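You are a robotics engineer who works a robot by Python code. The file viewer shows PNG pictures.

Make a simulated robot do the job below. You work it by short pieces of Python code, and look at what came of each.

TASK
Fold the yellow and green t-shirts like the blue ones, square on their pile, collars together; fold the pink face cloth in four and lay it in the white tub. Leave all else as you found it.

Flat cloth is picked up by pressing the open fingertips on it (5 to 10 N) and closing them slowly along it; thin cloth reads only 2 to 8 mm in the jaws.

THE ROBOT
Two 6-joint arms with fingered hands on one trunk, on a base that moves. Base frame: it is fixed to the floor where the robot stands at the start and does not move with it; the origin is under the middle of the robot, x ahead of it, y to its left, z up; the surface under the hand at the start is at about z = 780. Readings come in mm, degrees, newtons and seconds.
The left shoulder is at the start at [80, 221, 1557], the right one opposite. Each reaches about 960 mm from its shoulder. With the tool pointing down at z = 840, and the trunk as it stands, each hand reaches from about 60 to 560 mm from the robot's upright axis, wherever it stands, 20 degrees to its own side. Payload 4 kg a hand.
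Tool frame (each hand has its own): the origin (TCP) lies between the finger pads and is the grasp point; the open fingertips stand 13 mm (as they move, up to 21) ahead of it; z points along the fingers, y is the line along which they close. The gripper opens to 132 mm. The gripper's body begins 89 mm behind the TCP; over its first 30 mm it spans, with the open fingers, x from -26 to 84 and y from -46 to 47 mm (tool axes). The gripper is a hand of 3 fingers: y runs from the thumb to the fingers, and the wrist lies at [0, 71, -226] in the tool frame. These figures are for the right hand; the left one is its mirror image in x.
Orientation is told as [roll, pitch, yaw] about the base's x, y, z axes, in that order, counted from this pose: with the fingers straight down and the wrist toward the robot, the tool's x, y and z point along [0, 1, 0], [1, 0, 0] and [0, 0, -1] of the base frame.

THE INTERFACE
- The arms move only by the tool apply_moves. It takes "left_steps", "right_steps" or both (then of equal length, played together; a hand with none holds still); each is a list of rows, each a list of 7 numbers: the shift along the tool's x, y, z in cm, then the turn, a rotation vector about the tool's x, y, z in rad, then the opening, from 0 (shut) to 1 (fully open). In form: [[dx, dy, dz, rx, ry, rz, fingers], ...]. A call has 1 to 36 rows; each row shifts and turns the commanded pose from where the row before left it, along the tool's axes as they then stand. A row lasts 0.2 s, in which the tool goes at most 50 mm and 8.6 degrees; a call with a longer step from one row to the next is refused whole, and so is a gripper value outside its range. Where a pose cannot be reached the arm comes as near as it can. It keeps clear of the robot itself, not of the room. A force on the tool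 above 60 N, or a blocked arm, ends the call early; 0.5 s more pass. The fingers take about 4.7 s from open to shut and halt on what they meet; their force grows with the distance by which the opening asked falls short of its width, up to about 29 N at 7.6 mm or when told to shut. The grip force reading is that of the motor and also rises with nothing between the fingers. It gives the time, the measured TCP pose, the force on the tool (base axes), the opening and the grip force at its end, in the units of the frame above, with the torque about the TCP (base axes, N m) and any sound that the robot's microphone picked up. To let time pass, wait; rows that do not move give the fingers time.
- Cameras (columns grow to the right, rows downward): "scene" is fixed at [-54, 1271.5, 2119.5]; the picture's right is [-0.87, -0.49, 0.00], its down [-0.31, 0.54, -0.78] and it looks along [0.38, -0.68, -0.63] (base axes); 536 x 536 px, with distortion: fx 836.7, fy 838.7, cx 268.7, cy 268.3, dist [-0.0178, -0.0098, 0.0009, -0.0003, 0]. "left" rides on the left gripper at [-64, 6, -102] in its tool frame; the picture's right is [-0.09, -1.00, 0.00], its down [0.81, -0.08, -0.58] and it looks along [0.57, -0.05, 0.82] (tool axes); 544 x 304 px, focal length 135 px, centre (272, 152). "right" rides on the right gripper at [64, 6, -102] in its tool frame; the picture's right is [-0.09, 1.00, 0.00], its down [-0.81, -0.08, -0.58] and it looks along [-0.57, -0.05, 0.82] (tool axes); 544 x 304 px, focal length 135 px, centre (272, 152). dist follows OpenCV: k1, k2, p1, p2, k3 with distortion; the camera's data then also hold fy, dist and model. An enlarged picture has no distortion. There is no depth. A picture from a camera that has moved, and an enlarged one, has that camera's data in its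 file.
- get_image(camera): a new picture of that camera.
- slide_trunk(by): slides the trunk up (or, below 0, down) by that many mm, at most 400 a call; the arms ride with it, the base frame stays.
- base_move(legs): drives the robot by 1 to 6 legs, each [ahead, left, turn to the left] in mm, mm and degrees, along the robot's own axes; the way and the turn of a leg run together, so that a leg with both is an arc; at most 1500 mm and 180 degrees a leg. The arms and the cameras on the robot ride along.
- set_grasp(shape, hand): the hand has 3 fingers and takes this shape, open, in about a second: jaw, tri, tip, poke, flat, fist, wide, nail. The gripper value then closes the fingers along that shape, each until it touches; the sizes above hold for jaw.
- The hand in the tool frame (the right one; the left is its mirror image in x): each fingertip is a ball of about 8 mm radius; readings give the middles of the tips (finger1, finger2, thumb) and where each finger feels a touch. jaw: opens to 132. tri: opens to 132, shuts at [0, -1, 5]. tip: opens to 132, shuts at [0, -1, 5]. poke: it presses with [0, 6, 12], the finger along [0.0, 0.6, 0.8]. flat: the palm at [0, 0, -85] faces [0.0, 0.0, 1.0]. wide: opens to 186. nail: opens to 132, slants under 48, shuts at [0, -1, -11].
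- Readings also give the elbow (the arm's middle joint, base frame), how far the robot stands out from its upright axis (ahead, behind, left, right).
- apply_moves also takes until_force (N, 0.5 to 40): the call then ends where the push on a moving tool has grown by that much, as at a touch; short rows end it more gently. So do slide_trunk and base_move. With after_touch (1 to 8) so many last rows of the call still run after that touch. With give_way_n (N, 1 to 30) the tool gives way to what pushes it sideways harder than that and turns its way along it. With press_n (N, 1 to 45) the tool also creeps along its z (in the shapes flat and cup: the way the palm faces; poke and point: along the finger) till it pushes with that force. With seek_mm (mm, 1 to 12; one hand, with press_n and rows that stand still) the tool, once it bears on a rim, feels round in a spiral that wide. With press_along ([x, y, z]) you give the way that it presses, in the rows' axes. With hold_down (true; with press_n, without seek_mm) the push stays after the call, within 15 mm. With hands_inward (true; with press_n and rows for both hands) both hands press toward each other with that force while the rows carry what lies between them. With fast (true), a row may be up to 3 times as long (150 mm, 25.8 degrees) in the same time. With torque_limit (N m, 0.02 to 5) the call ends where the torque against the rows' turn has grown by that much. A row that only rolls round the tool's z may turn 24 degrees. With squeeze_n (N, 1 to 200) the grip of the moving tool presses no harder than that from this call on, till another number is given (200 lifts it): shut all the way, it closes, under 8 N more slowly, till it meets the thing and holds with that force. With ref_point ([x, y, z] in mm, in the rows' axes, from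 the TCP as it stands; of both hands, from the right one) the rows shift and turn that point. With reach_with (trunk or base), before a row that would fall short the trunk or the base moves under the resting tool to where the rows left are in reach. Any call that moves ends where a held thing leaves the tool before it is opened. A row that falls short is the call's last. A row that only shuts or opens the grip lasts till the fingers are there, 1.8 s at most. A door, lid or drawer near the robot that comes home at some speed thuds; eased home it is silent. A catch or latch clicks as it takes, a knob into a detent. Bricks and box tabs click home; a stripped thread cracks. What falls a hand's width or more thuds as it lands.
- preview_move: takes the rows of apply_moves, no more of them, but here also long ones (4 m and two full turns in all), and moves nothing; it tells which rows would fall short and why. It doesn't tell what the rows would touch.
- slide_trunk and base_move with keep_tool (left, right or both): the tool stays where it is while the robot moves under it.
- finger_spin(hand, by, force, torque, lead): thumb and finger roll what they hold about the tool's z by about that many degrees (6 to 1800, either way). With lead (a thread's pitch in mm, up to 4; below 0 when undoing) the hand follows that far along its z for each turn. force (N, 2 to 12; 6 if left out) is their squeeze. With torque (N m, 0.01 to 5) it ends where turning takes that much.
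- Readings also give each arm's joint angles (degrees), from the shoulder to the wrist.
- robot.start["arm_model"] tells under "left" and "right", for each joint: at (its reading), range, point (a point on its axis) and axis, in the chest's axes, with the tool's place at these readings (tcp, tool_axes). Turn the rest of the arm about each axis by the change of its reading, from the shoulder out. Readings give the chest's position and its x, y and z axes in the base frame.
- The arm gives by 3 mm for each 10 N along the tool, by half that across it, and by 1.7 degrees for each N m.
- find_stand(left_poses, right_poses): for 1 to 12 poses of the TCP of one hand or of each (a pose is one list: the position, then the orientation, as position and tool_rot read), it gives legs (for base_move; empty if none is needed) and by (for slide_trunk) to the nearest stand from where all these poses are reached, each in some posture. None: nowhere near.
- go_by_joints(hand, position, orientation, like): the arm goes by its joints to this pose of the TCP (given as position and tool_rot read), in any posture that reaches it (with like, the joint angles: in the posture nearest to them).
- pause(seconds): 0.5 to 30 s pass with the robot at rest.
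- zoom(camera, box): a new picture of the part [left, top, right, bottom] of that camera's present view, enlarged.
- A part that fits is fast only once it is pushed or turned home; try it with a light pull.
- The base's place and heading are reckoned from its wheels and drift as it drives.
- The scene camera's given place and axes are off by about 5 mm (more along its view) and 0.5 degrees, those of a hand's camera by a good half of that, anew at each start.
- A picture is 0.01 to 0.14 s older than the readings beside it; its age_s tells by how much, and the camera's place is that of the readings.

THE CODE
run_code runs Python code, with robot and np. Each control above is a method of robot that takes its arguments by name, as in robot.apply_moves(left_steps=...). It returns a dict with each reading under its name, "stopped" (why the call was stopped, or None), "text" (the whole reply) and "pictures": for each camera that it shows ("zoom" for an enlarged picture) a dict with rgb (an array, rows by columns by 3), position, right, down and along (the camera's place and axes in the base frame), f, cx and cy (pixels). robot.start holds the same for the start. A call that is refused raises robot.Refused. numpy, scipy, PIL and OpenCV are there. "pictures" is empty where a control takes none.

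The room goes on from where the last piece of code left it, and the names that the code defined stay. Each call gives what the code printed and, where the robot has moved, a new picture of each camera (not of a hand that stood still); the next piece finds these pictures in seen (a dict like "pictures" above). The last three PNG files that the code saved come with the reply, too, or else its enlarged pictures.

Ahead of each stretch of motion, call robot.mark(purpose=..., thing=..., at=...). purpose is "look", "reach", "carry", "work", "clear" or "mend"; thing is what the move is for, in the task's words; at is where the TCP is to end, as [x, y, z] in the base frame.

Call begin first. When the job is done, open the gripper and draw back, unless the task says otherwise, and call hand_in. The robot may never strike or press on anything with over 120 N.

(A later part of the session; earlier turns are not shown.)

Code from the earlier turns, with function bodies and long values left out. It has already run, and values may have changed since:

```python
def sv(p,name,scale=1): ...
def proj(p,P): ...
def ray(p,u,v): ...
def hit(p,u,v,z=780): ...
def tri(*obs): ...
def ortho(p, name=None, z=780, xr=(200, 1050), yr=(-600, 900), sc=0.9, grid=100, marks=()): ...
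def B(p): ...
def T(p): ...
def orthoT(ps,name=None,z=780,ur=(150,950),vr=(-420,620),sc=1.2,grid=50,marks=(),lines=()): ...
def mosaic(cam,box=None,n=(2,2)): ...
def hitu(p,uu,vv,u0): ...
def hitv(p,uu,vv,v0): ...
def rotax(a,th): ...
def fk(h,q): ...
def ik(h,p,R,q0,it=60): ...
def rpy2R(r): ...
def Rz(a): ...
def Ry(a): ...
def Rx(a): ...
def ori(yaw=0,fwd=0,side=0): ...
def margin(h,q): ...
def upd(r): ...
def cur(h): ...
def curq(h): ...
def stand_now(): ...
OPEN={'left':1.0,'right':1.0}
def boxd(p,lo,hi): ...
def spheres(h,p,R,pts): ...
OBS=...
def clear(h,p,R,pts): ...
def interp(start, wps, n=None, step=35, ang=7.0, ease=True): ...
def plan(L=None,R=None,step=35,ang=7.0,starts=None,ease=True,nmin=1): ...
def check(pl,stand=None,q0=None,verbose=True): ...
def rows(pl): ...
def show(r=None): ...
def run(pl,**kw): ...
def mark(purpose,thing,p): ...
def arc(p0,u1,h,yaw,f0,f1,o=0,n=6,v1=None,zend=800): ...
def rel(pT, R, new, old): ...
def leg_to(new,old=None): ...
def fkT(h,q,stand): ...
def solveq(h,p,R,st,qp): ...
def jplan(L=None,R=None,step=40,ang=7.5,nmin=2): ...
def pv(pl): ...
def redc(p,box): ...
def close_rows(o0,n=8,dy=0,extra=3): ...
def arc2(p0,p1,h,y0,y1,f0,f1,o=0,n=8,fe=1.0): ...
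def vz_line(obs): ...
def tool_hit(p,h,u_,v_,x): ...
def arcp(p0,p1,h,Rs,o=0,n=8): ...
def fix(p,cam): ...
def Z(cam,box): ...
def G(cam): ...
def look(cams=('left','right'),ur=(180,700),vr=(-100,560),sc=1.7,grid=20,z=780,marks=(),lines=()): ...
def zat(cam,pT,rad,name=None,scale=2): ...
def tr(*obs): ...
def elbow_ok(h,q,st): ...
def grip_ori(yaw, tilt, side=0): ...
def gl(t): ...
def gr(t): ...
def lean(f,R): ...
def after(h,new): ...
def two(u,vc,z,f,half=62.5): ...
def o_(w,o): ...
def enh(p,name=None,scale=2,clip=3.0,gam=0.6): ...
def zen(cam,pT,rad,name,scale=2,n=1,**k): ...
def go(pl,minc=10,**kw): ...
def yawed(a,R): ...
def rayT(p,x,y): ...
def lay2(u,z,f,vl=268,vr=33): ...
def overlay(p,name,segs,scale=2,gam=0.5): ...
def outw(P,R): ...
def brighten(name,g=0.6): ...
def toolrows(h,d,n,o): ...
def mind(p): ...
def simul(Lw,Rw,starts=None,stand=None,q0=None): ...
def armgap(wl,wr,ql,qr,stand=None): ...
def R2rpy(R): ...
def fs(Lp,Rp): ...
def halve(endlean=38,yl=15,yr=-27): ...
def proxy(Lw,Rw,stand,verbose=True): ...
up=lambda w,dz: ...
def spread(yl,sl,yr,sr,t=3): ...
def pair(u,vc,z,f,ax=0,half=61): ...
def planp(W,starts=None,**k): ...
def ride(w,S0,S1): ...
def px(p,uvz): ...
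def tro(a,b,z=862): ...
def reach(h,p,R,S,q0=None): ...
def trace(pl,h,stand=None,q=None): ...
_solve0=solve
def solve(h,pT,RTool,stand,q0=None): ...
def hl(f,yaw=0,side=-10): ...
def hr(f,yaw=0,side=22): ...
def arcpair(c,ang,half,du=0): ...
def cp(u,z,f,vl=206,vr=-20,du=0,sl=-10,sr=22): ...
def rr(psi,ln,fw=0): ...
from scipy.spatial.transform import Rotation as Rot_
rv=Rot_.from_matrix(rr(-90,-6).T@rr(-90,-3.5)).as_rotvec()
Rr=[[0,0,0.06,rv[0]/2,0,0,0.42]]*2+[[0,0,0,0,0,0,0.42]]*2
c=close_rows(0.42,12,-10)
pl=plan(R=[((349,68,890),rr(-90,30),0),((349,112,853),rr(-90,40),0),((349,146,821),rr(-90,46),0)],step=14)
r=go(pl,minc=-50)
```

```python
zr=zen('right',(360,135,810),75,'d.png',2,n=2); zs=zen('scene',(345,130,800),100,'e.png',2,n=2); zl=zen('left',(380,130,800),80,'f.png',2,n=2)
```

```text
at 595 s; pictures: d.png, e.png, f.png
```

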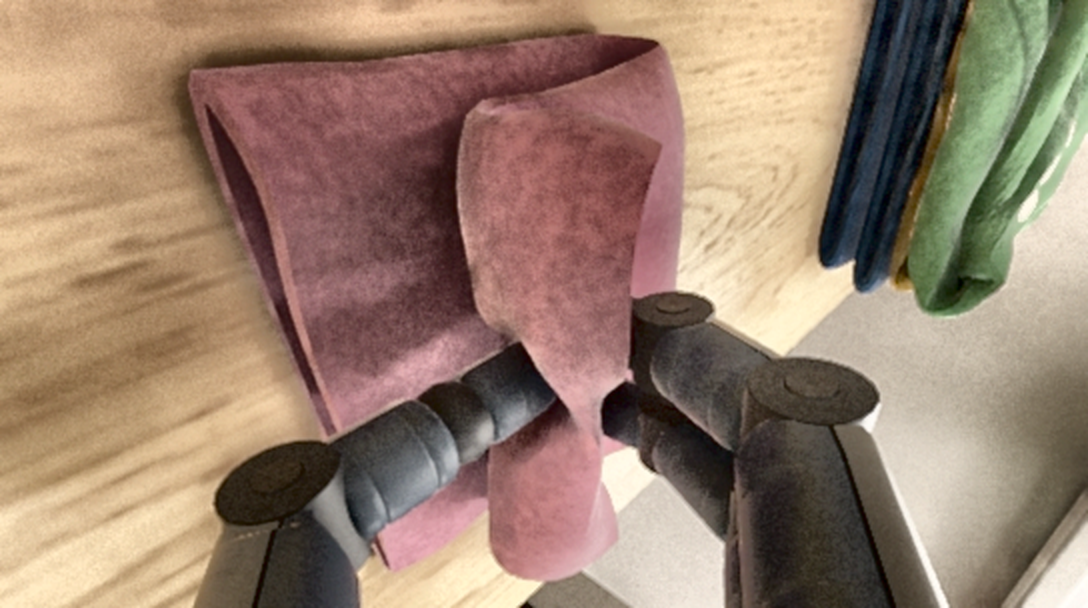

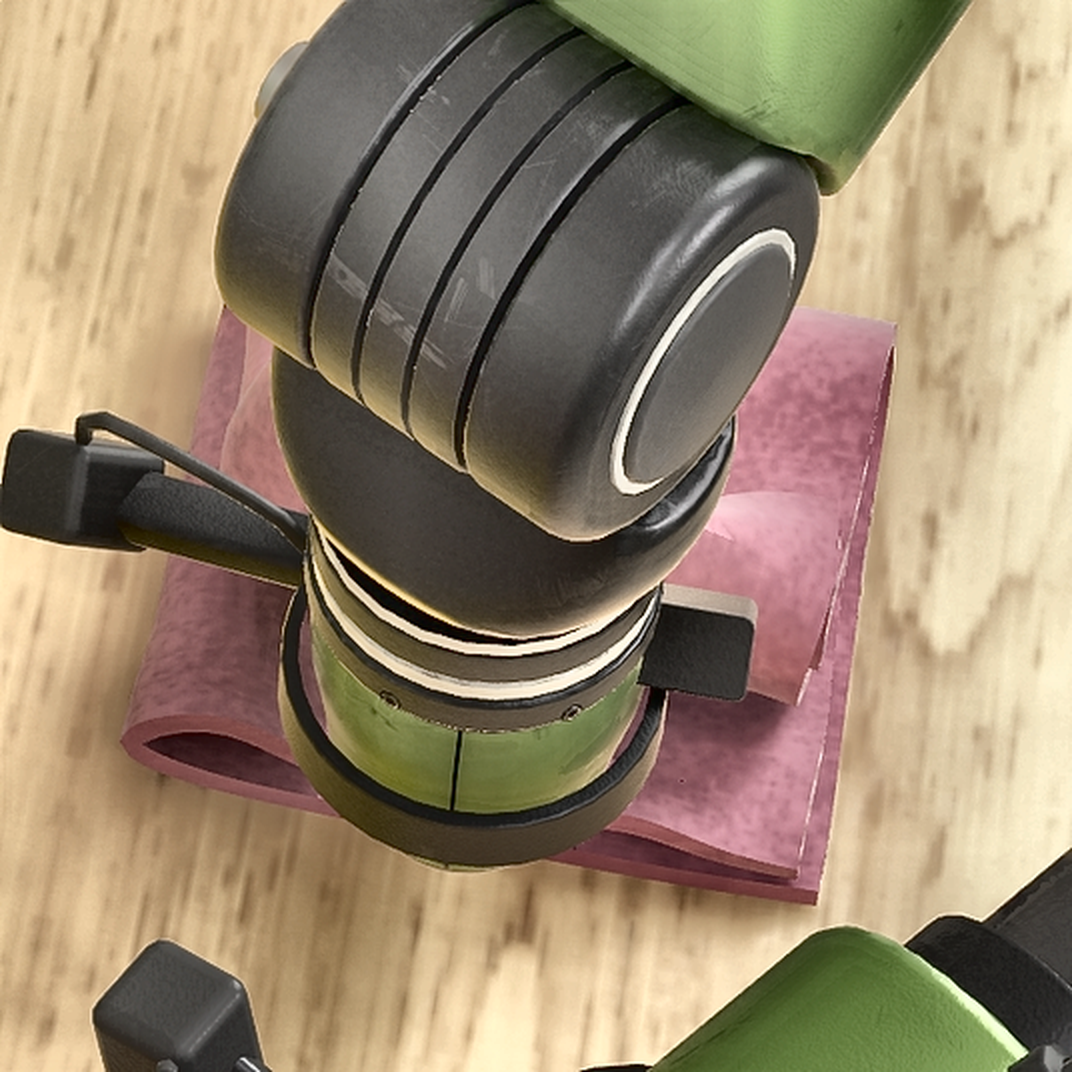

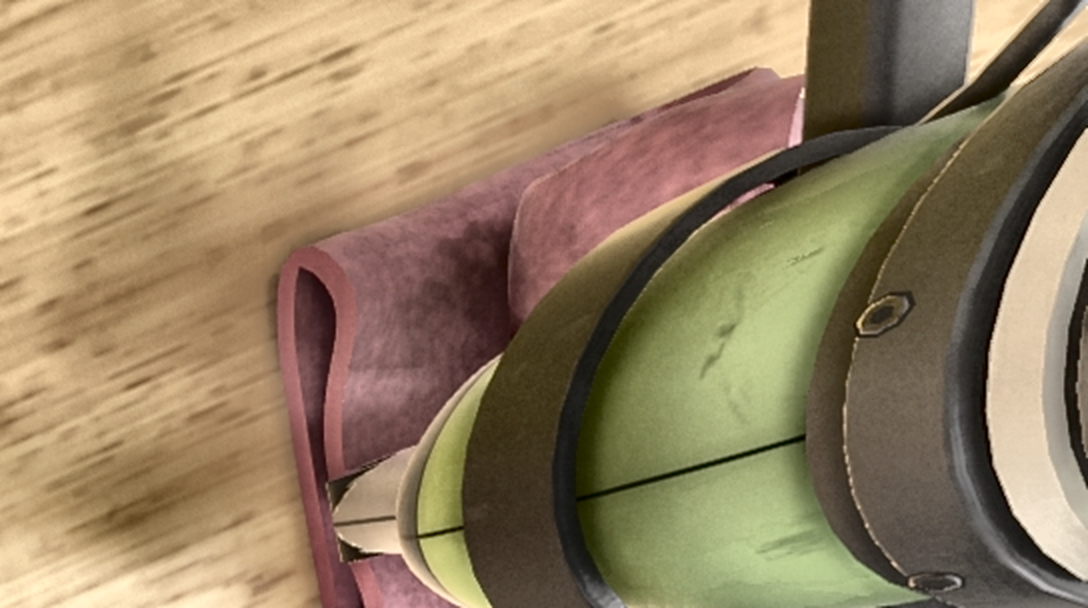

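```python
print('far corner',tr((zr,660,145),(zl,803,92)))
print('crest far',tr((zr,478,103),(zl,528,188)))
print('fold far',tr((zr,655,42),(zl,768,70)))
print('left far',tr((zr,193,72),(zl,292,255),(zs,125,738)))
print('left near',tr((zr,388,570),(zs,816,903)))
print('near corner?',tr((zr,616,540),(zs,797,703)))
for z in (790,800,810): print(z,T(hit(zs,895/2,325/2,z)).round(0), T(hit(zs,797/2,703/2,z)).round(0),T(hit(zs,820/2,668/2,z)).round(0))
```

```text
[397. 135. 844.] [2.1 2.1]
far corner [397.11394118 135.19772237 843.77662723]
[405. 150. 814.] [0.3 0.3]
crest far [405.24251141 149.90099645 813.57201341]
[409.  93. 814.] [2.9 2.9]
fold far [408.90771121  93.46992602 814.37992576]
[415. 187. 793.] [0.5 1.  0.8]
left far [414.70670821 187.18383753 793.34749914]
[285. 187. 782.] [0.6 0.6]
left near [285.06940967 187.14549986 782.19243787]
[297. 156. 826.] [17.4 17.4]
near corner? [296.72602967 156.05788674 825.51339922]
790 [284.  53. 790.] [294. 149. 790.] [290. 140. 790.]
800 [285.  62. 800.] [294. 157. 800.] [290. 148. 800.]
810 [285.  71. 810.] [294. 166. 810.] [290. 157. 810.]
at 595 s; pictures: none, as the robot has not moved
```

```python
mark('work','pink face cloth',(349,157,811))
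pl=plan(R=[((349,157,811),rr(-90,48),0)],step=5)
r=go(pl,minc=-50)
print(r['right_finger_gap'],cur('right')[0],r['right_wrist_force'])
mark('clear','pink face cloth',(349,152,818))
r=upd(robot.apply_moves(right_steps=[[0,0.2,0,0,0,0,0.08+0.028*(i+1)] for i in range(5)]+[[0,0,0,0,0,0,0.22]]));OPEN['right']=0.22
print(r['right_finger_gap'],cur('right')[0],r['right_wrist_force'],r['right_fingertips'])
zr=zen('right',(360,135,810),75,'d.png',2,n=1); zs=zen('scene',(345,130,800),100,'e.png',2,n=1); zl=zen('left',(360,140,800),100,'f.png',2,n=1)
```

```text
right {'n': 4, 'err': np.float64(0.1), 'margin': 18, 'jump': 6, 'clear': (43, 'table', 4), 'q': array([-62.,  25.,  26.,  -4., -58., 154.])}
['every row is in reach']
11.1 [348.96567731 157.36888529 810.9       ] [0.0, -1.8, 1.4]
30.3 [348.3305949  149.94347821 818.4       ] [0.5, -0.8, 0.7] [[11.8, 22.0, 5.3], [-12.5, 21.9, 5.2], [0.5, -25.4, 4.4]]
at 598 s; pictures: scene, right, d.png, e.png, f.png
```

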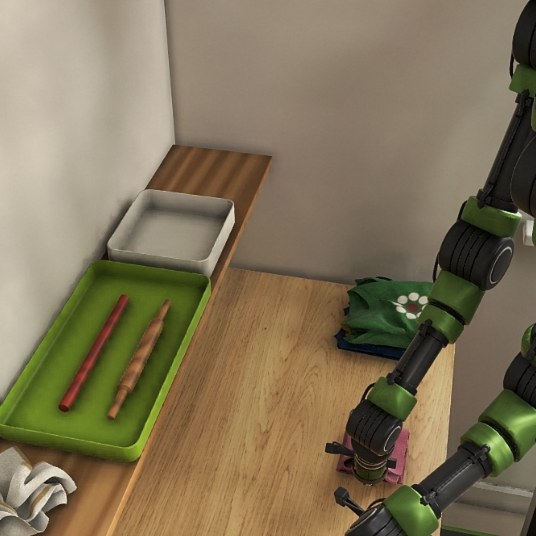

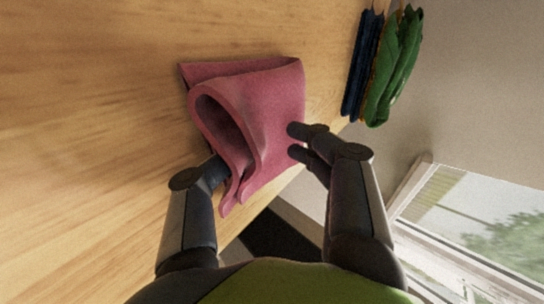

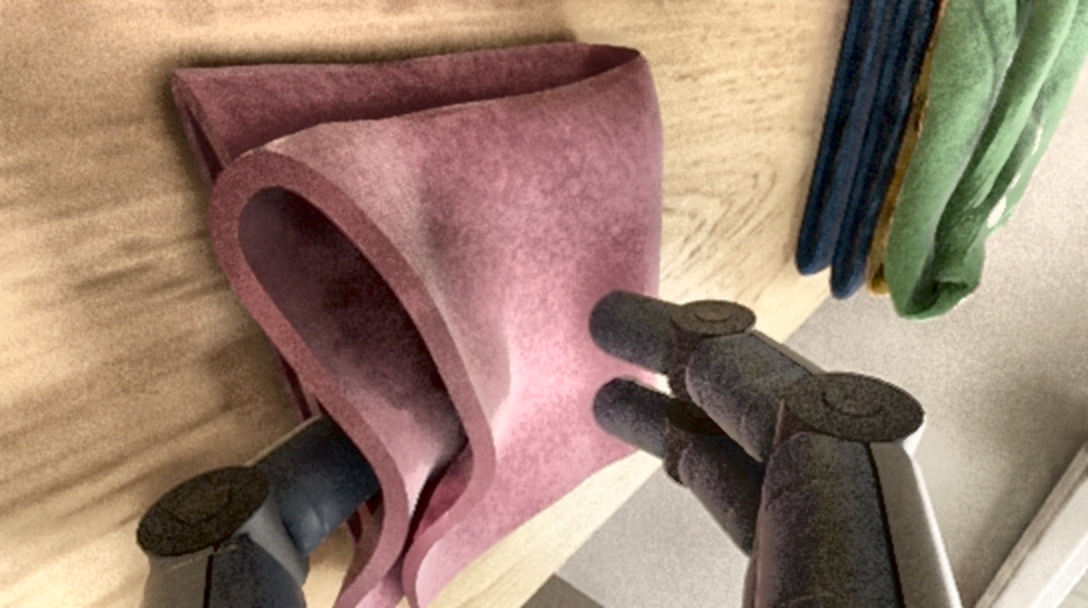

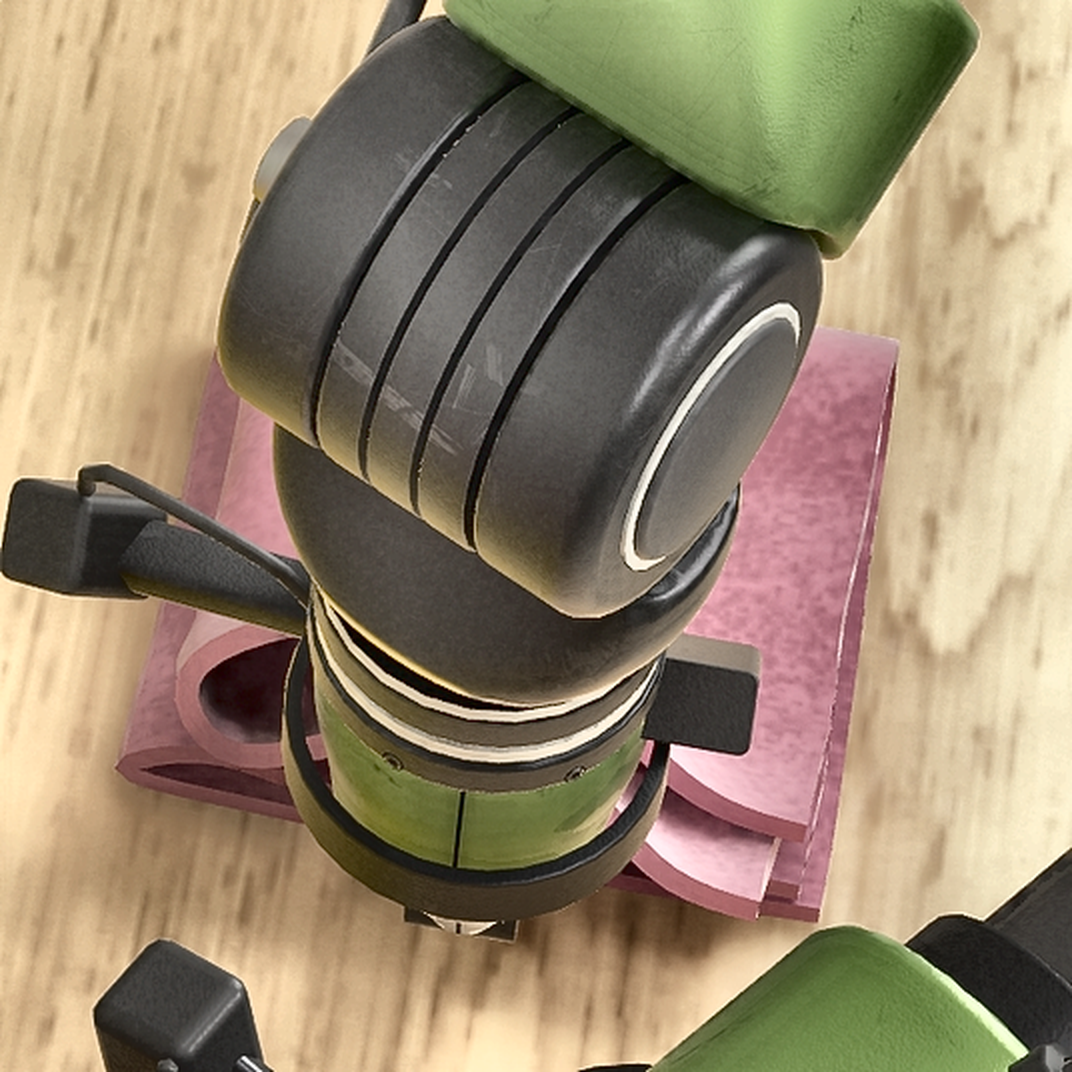

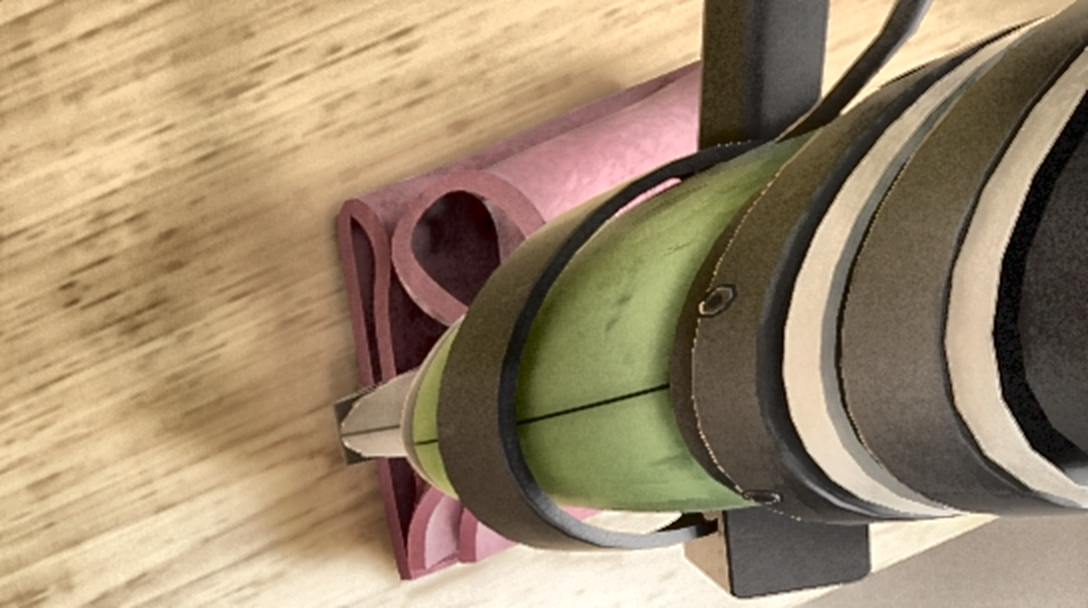

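```python
mark('clear','pink face cloth',(349,150,900))
pl=plan(R=[((348,175,820),rr(-90,47),0.22),((348,198,826),rr(-90,44),0.22)],step=9)
print(mind(pl) if False else '')
r=go(pl,minc=-50)
pl=plan(R=[((348,200,865),rr(-90,34),0.26),((349,150,895),rr(-90,16),0.32),((349,85,880),rr(-90,0),0.36)],step=28)
r=go(pl,minc=-50)
look(['scene','left','right'],(250,450),(10,240),4,20,800)
```

```text
right {'n': 7, 'err': np.float64(0.1), 'margin': 18, 'jump': 3, 'clear': (51, 'table', 1), 'q': array([-63.,  25.,  30.,  -2., -59., 154.])}
['every row is in reach']
right {'n': 8, 'err': np.float64(0.1), 'margin': 18, 'jump': 17, 'clear': (60, 'table', 0), 'q': array([-29., -19.,  96.,  40., -62., 105.])}
['every row is in reach']
at 602 s; pictures: scene, right, a.png, b.png, c.png
```

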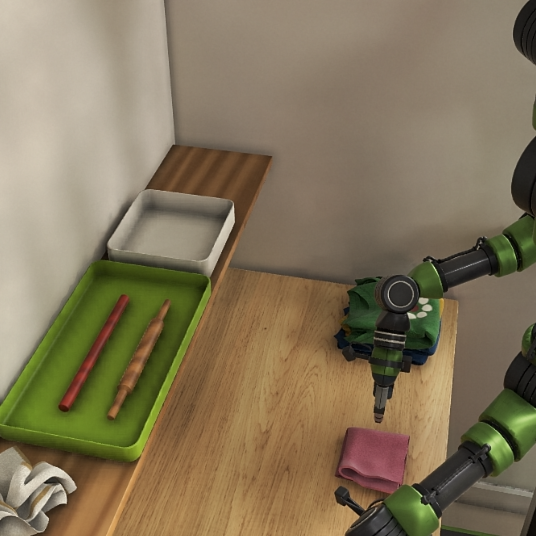

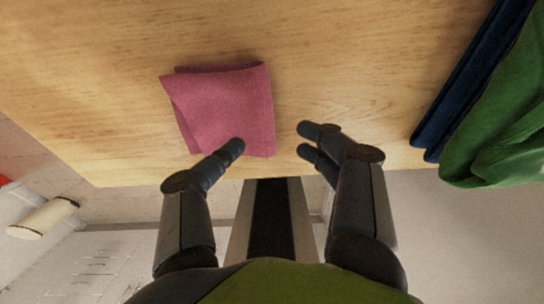

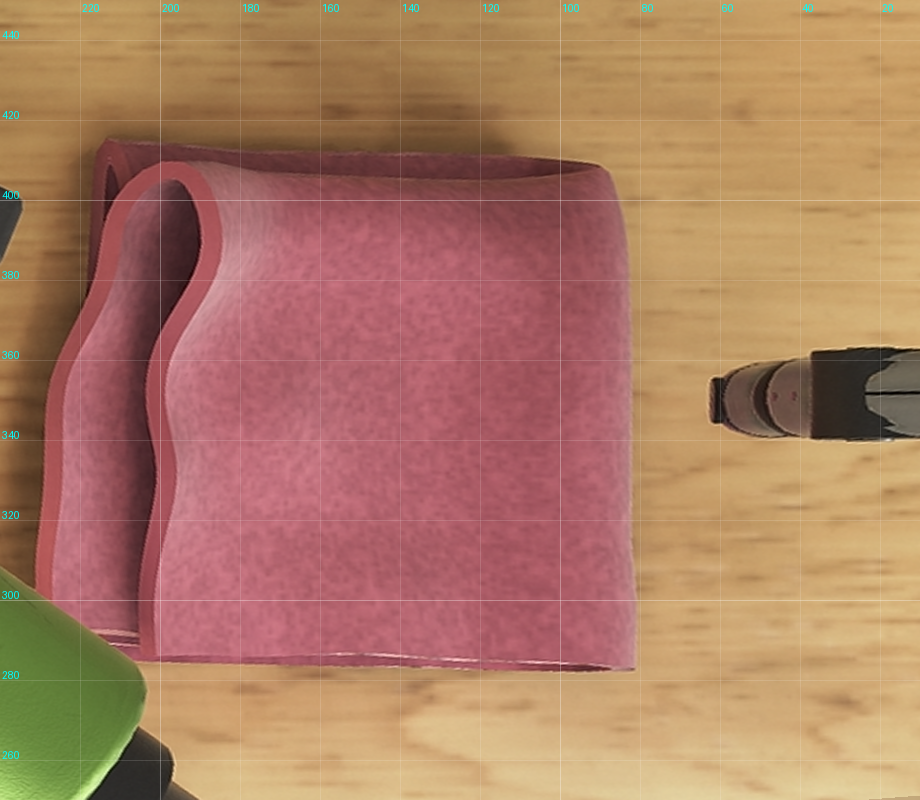

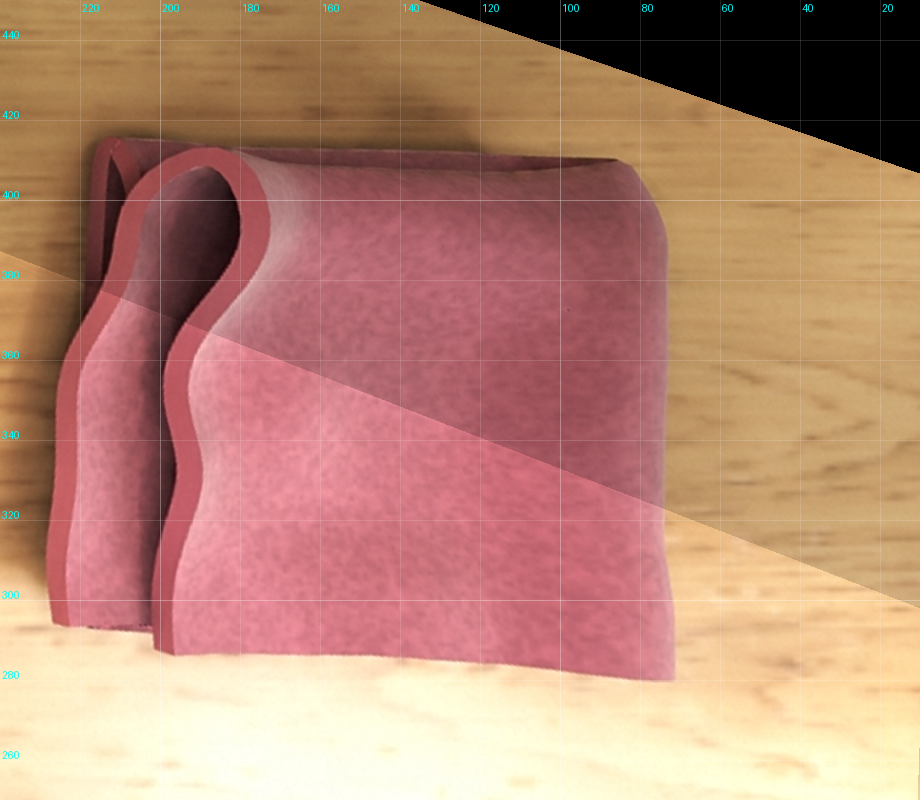

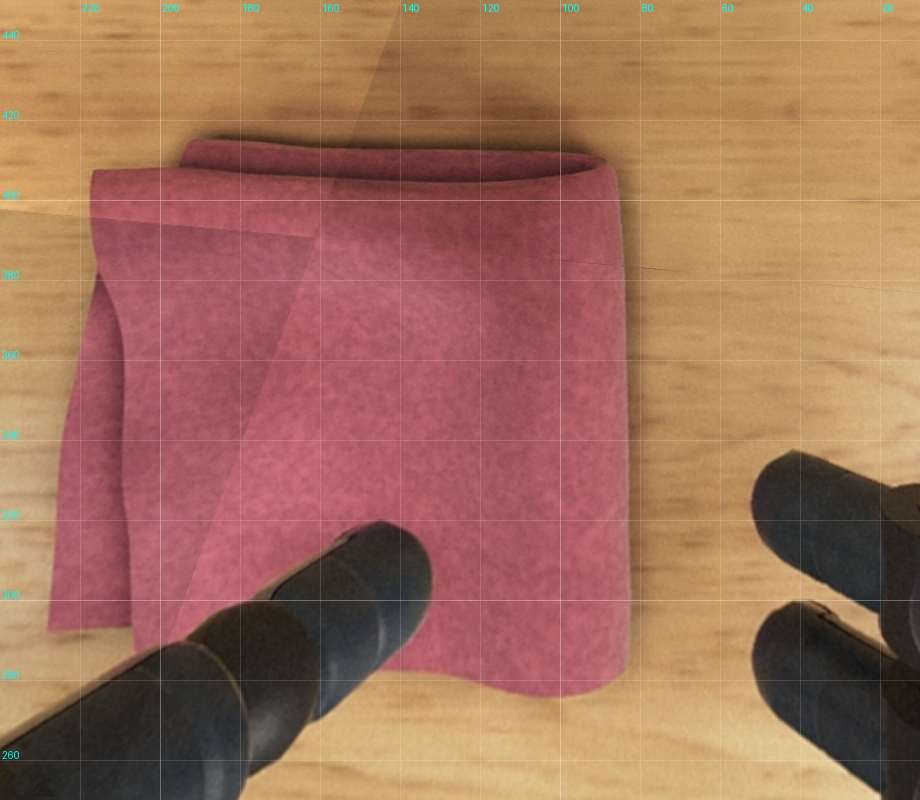

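```python
zr=zen('right',(345,165,800),85,'d.png',2,n=2); zs=zen('scene',(345,170,800),85,'e.png',2,n=2); zl=zen('left',(345,180,800),85,'f.png',2,n=2)
```

```text
at 602 s; pictures: d.png, e.png, f.png
```

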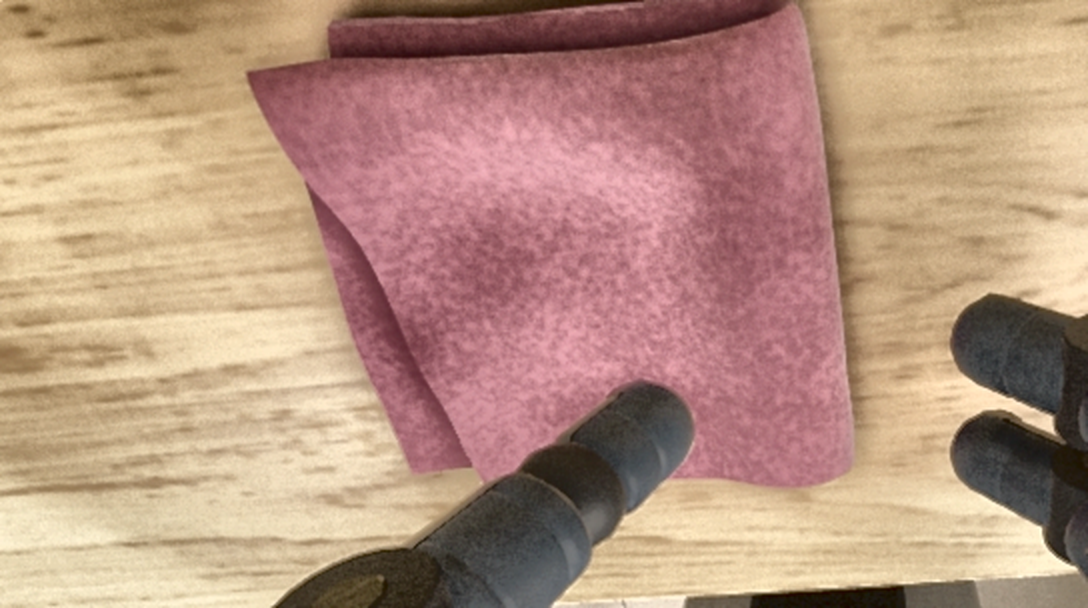

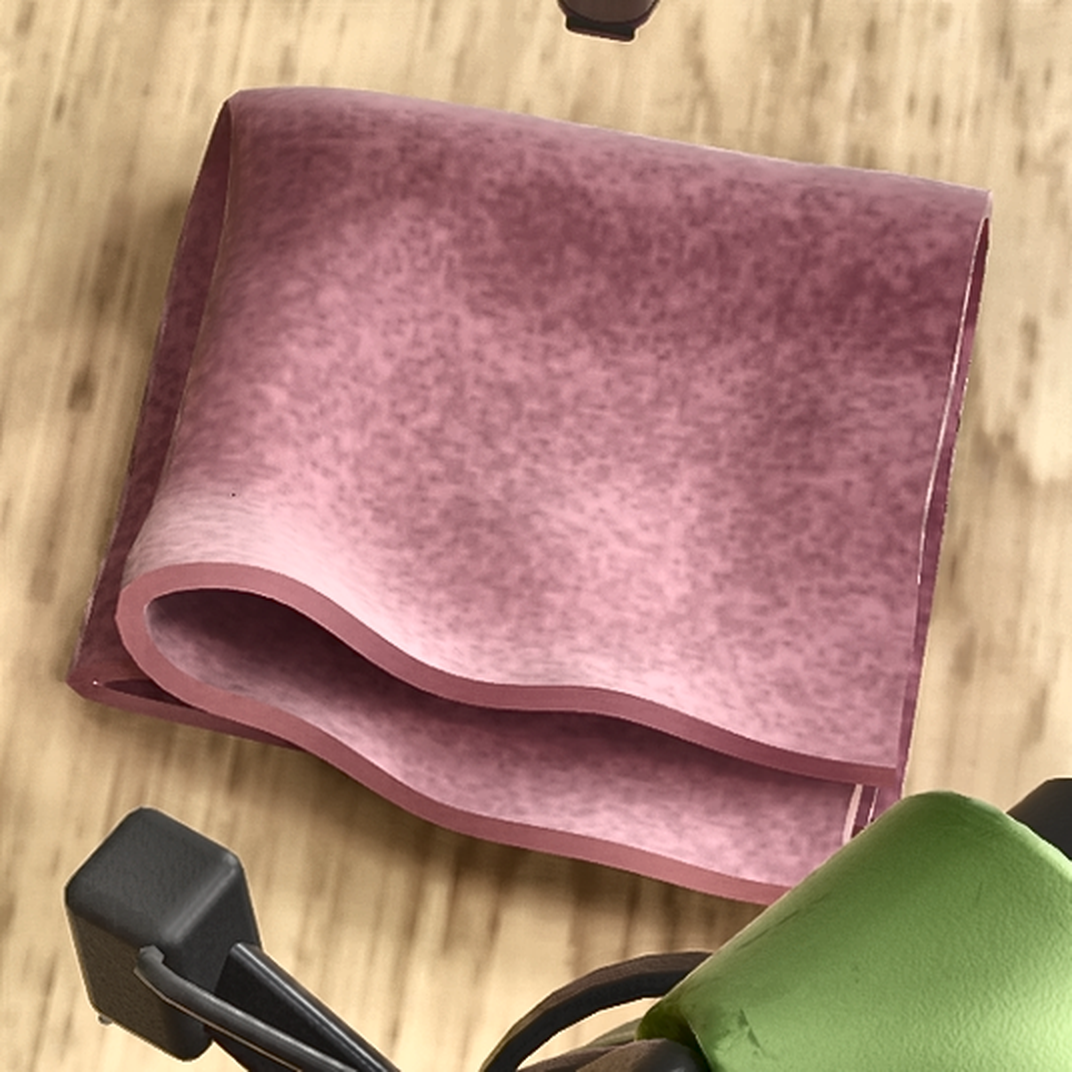

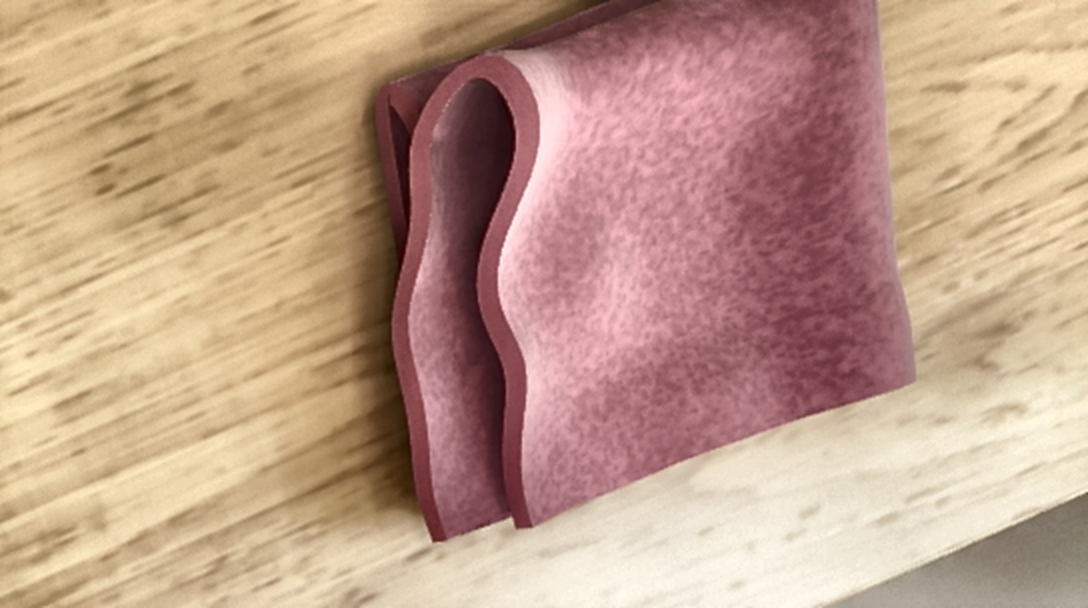

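```python
print('inner top corner');tr((zr,413,472),(zl,440,541))
print('top corner');tr((zs,897,770),(zl,530,526),(zr,487,490))
print('bottom far');tr((zr,330,24),(zs,70,680),(zl,382,90))
print('top far');tr((zr,247,73),(zs,118,610),(zl,480,55))
print('fold near');tr((zr,850,470),(zs,990,192),(zl,914,380))
print('fold far');tr((zr,795,5),(zs,228,98))
```

```text
inner top corner
[294. 226. 802.] [0.2 0.2]
top corner
[287. 203. 804.] [1.8 2.  0.5]
bottom far
[416. 201. 786.] [1.  1.1 1.6]
top far
[409. 206. 815.] [1.3 2.8 3.1]
fold near
[284.  85. 805.] [1.3 1.7 2. ]
fold far
[408.  88. 797.] [0.1 0.1]
at 602 s; pictures: none, as the robot has not moved
```

```python
OBS_bak=dict(OBS)
OBS['tub']=([686,-110,1100],[888,99,1131])
OBS['tray']=([672,102,1132],[930,560,1175])
S=stand_now();print(S,curq('right'))
tc=np.array([787,-5.])
def best(h,p,R,S):
    bb=None
    for q0 in ([0,40,40,0,-60,0],[0,40,40,60,-70,100],[0,40,40,-60,-70,-100],[0,40,40,30,-60,160],[0,40,40,-30,-60,-160],[0,40,40,90,-90,60],[0,40,40,-90,-90,-60]):
        a=_solve0(h,np.array(p,float),R,S,np.array(q0,float))
        if bb is None or a[1]<bb[1]-0.3: bb=a
    return bb
for psi in (-180,-165,-150,-120,-105,-90,-75,75,90,105,120,150,165):
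    for ln in (0,-15,-30):
        R=rr(psi,ln);yd=rr(psi,0)[:2,1]
        p=np.r_[tc+48*yd,1148]
        a=best('right',p,R,S);print(psi,ln,p.round(),round(a[1],1),a[0].round(),clear('right',p,R,a[2]))
```

```text
(np.float64(62.483188470750704), np.float64(120.09954687062165), np.float64(-0.1999999999999993), 1584.4) [-28.7 -19.5  96.9  40.  -61.7 103.9]
-180 0 [ 739.   -5. 1148.] 0.0 [ -11.   28.   86.   -7.  -74. -170.] (48.0, 'shelf')
-180 -15 [ 739.   -5. 1148.] 0.0 [ -12.   18.   96.  -11.  -60. -168.] (45.95554957734407, 'shelf')
-180 -30 [ 739.   -5. 1148.] 0.0 [ -13.   10.  101.  -18.  -43. -162.] (39.96152422706632, 'shelf')
-165 0 [ 741.  -17. 1148.] 2.5 [ -7.  28.  86.   5. -74. 172.] (48.0, 'shelf')
-165 -15 [ 741.  -17. 1148.] 0.0 [ -6.  18.  96.   8. -60. 171.] (45.95554957734407, 'shelf')
-165 -30 [ 741.  -17. 1148.] 0.0 [ -5.  10. 101.  14. -42. 166.] (39.96152422706632, 'shelf')
-150 0 [ 745.  -29. 1148.] 0.0 [ -4.  29.  84.  17. -77. 155.] (48.0, 'shelf')
-150 -15 [ 745.  -29. 1148.] 0.0 [ -1.  20.  93.  26. -65. 151.] (45.95554957734407, 'shelf')
-150 -30 [ 745.  -29. 1148.] 0.0 [  2.  13.  97.  40. -51. 140.] (39.96152422706632, 'shelf')
-120 0 [ 763.  -47. 1148.] 0.0 [  0.  36.  72.  34. -87. 124.] (48.0, 'shelf')
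-120 -15 [ 763.  -47. 1148.] 0.1 [  5.  31.  77.  49. -81. 118.] (45.95554957734407, 'shelf')
-120 -30 [ 763.  -47. 1148.] 0.1 [ 10.  27.  77.  65. -77. 110.] (39.96152422706632, 'shelf')
-105 0 [ 775.  -51. 1148.] 0.0 [  1.  41.  63.  39. -93. 109.] (48.0, 'shelf')
-105 -15 [ 775.  -51. 1148.] 0.0 [  7.  38.  63.  54. -90. 104.] (45.95554957734407, 'shelf')
-105 -30 [ 775.  -51. 1148.] 0.0 [ 11.  37.  59.  70. -89.  97.] (39.96152422706632, 'shelf')
-90 0 [ 787.  -53. 1148.] 0.1 [  2.  48.  51.  40. -98.  94.] (37.0, 'wallB')
-90 -15 [ 787.  -53. 1148.] 0.1 [  7.  49.  44.  55. -98.  89.] (37.0, 'wallB')
-90 -30 [ 787.  -53. 1148.] 0.1 [ 11.  54.  28.  68. -97.  79.] (37.0, 'wallB')
-75 0 [ 799.  -51. 1148.] 0.0 [   1.   57.   33.   39. -100.   77.] (25.27266702938539, 'wallB')
-75 -15 [ 799.  -51. 1148.] 15.7 [   6.   60.   24.   51. -103.   72.] (18.22492770057579, 'wallB')
-75 -30 [ 799.  -51. 1148.] 49.4 [   9.   68.    2.   60. -105.   61.] (11.763308701314827, 'wallB')
75 0 [ 799.   41. 1148.] 21.1 [ -18.   62.   23.  -34. -107.  -61.] (41.03384081389622, 'tray')
75 -15 [ 799.   41. 1148.] 56.2 [ -21.   67.   10.  -43. -108.  -56.] (27.143906435888532, 'tray')
75 -30 [ 799.   41. 1148.] 80.6 [ -24.   69.    2.  -51. -110.  -52.] (12.31492375825053, 'tray')
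90 0 [ 787.   43. 1148.] 0.0 [ -19.   59.   29.  -38. -100.  -74.] (39.60177512462228, 'tray')
90 -15 [ 787.   43. 1148.] 19.3 [ -23.   58.   29.  -51. -106.  -73.] (25.366295388546227, 'tray')
90 -30 [ 787.   43. 1148.] 52.8 [ -26.   55.   28.  -63. -113.  -73.] (10.263268179004505, 'tray')
105 0 [ 775.   41. 1148.] 0.0 [-19.  49.  49. -40. -98. -92.] (41.03384081389622, 'tray')
105 -15 [ 775.   41. 1148.] 0.0 [-24.  51.  41. -55. -98. -86.] (27.143906435888532, 'tray')
105 -30 [ 775.   41. 1148.] 0.2 [-28.  60.  14. -67. -97. -71.] (12.31492375825053, 'tray')
120 0 [ 763.   37. 1148.] 0.0 [ -19.   42.   62.  -39.  -93. -107.] (45.28156011116471, 'tray')
120 -15 [ 763.   37. 1148.] 0.0 [ -24.   40.   61.  -55.  -91. -102.] (32.50115549339615, 'tray')
120 -30 [ 763.   37. 1148.] 0.0 [-29.  39.  56. -70. -90. -95.] (18.68384786806427, 'tray')
150 0 [ 745.   19. 1148.] 0.0 [ -16.   32.   79.  -28.  -82. -137.] (48.0, 'shelf')
150 -15 [ 745.   19. 1148.] 0.0 [ -21.   25.   85.  -41.  -73. -131.] (45.95554957734407, 'shelf')
150 -30 [ 745.   19. 1148.] 0.0 [ -25.   19.   88.  -58.  -65. -121.] (39.96152422706632, 'shelf')
165 0 [ 741.    7. 1148.] 0.0 [ -14.   29.   83.  -18.  -77. -153.] (48.0, 'shelf')
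165 -15 [ 741.    7. 1148.] 0.0 [ -17.   21.   92.  -28.  -65. -148.] (45.95554957734407, 'shelf')
165 -30 [ 741.    7. 1148.] 0.0 [ -20.   13.   96.  -43.  -52. -137.] (39.96152422706632, 'shelf')
at 602 s; pictures: none, as the robot has not moved
```

```python
zt=zen('scene',(787,-5,1160),150,'d.png',2,n=3)
look(['scene'],(660,915),(-140,130),3.5,20,1132)
```

```text
at 602 s; pictures: d.png, a.png
```

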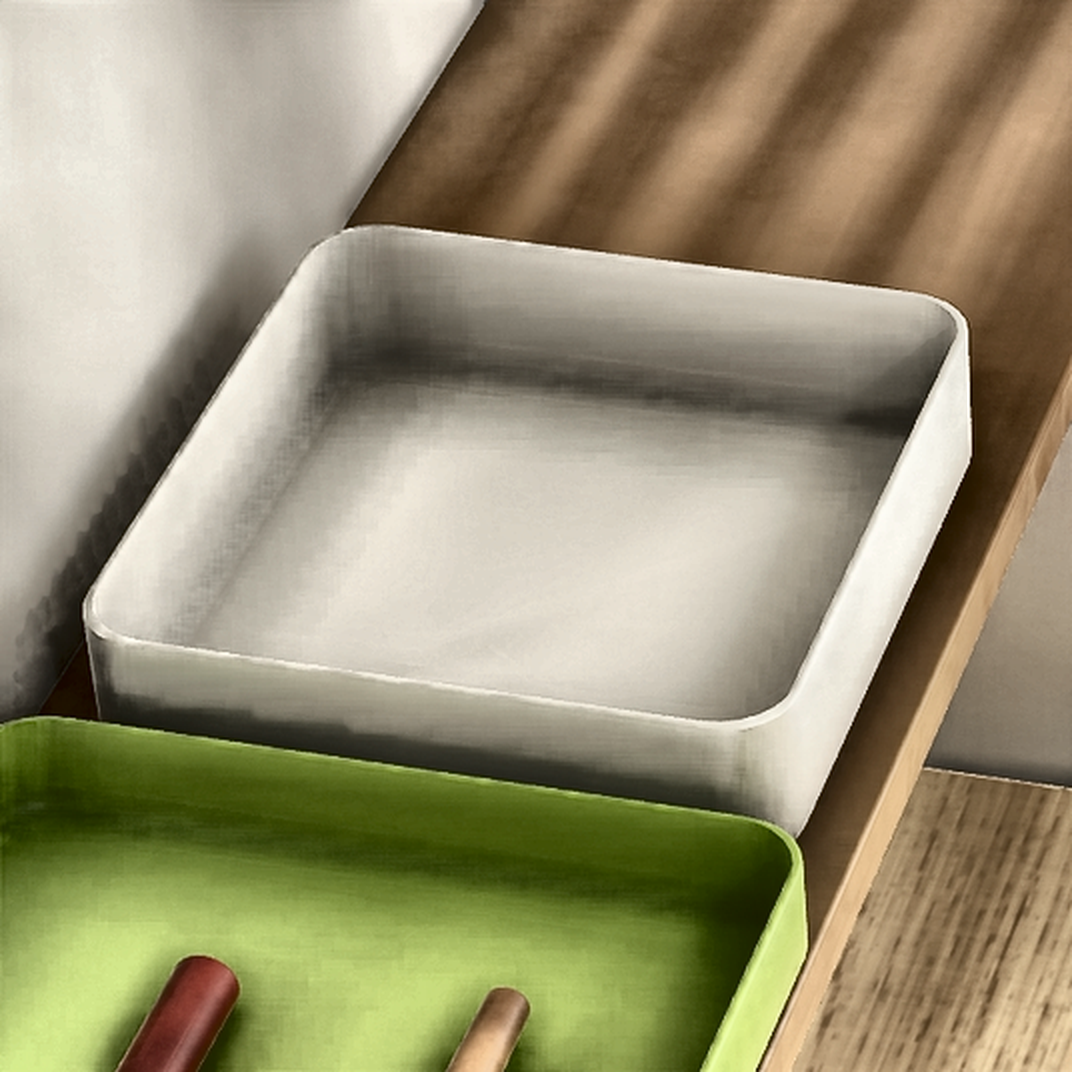

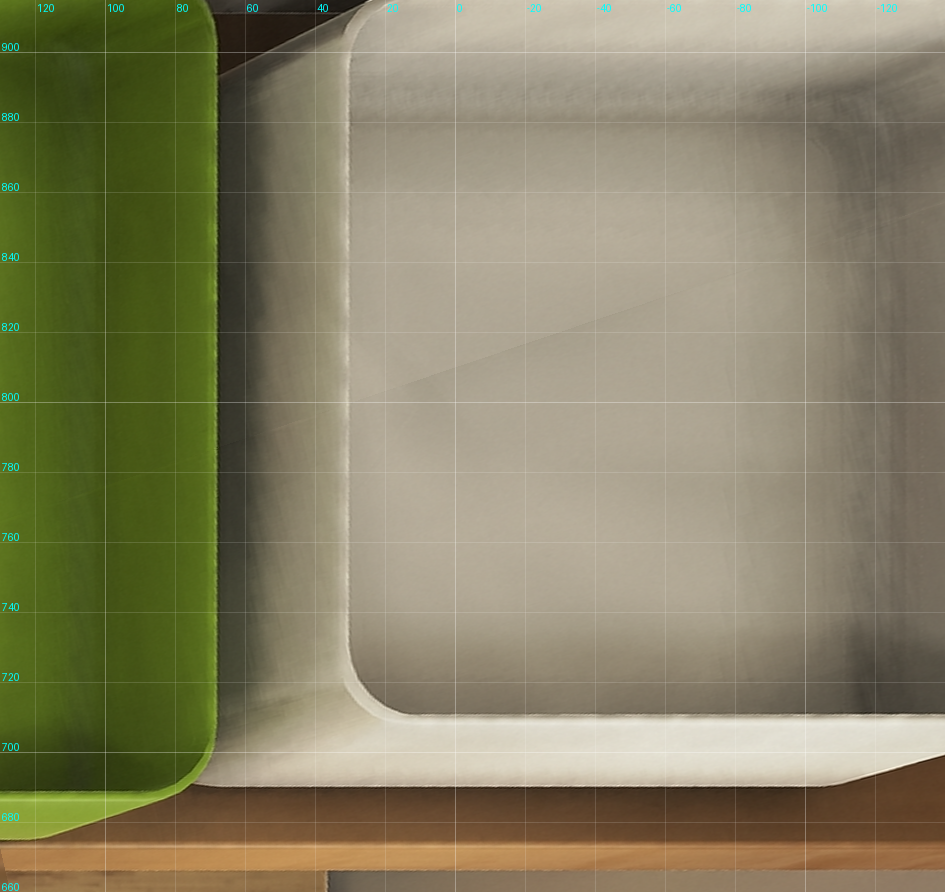

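```python
mark('reach','pink face cloth',(348,92,801))
pl=plan(R=[((348.5,86,835),rr(-90,-12),0.30),((348.5,92,805),rr(-90,-16),0.27)],step=18)
r=go(pl,minc=-50)
r=upd(robot.apply_moves(right_steps=[[0,0,0.15,0,0,0,0.27]]*2+[[0,0,0,0,0,0,0.27]]*4,press_n=7))
print({k:r[k] for k in r if k.startswith('right') and 'joint' not in k}, r['stopped']); print(cur('right'))
zr=zen('right',(349,100,795),70,'d.png',2); zs=zen('scene',(345,140,800),100,'e.png',2); zl=zen('left',(345,150,800),95,'f.png',2)
```

```text
right {'n': 6, 'err': np.float64(0.0), 'margin': 46, 'jump': 8, 'clear': (55, 'table', 6), 'q': array([-17., -14.,  73.,  66., -60.,  71.])}
['every row is in reach']
{'right_position': [307.5, 187.3, 800.7], 'right_tool_rot': [-0.3, 15.7, -73.7], 'right_wrist_force': [0.8, -2.3, 6.4], 'right_mean force': [1.19, -2.81, 6.95], 'right_moment': [-0.1, 0.02, 0.0], 'right_finger_gap': 35.7, 'right_gripper_force': 0.0, 'right_shape': 'jaw', 'right_fingertips': [[11.8, 26.0, 4.8], [-11.8, 25.6, 4.1], [0.6, -26.7, 3.7]], 'right_touch': [[12.7, 24.7, 13.9], [-9.9, 25.3, 14.3], None], 'right_elbow': [119.0, -86.0, 1211.0]} None
(array([348.03314254,  92.25221784, 800.7       ]), array([[ 0.99998515, -0.00336042, -0.00429137],
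       [-0.00207376, -0.96268588,  0.27061337],
       [-0.00504062, -0.27060045, -0.96267855]]))
at 606 s; pictures: scene, right, d.png, e.png, f.png
```

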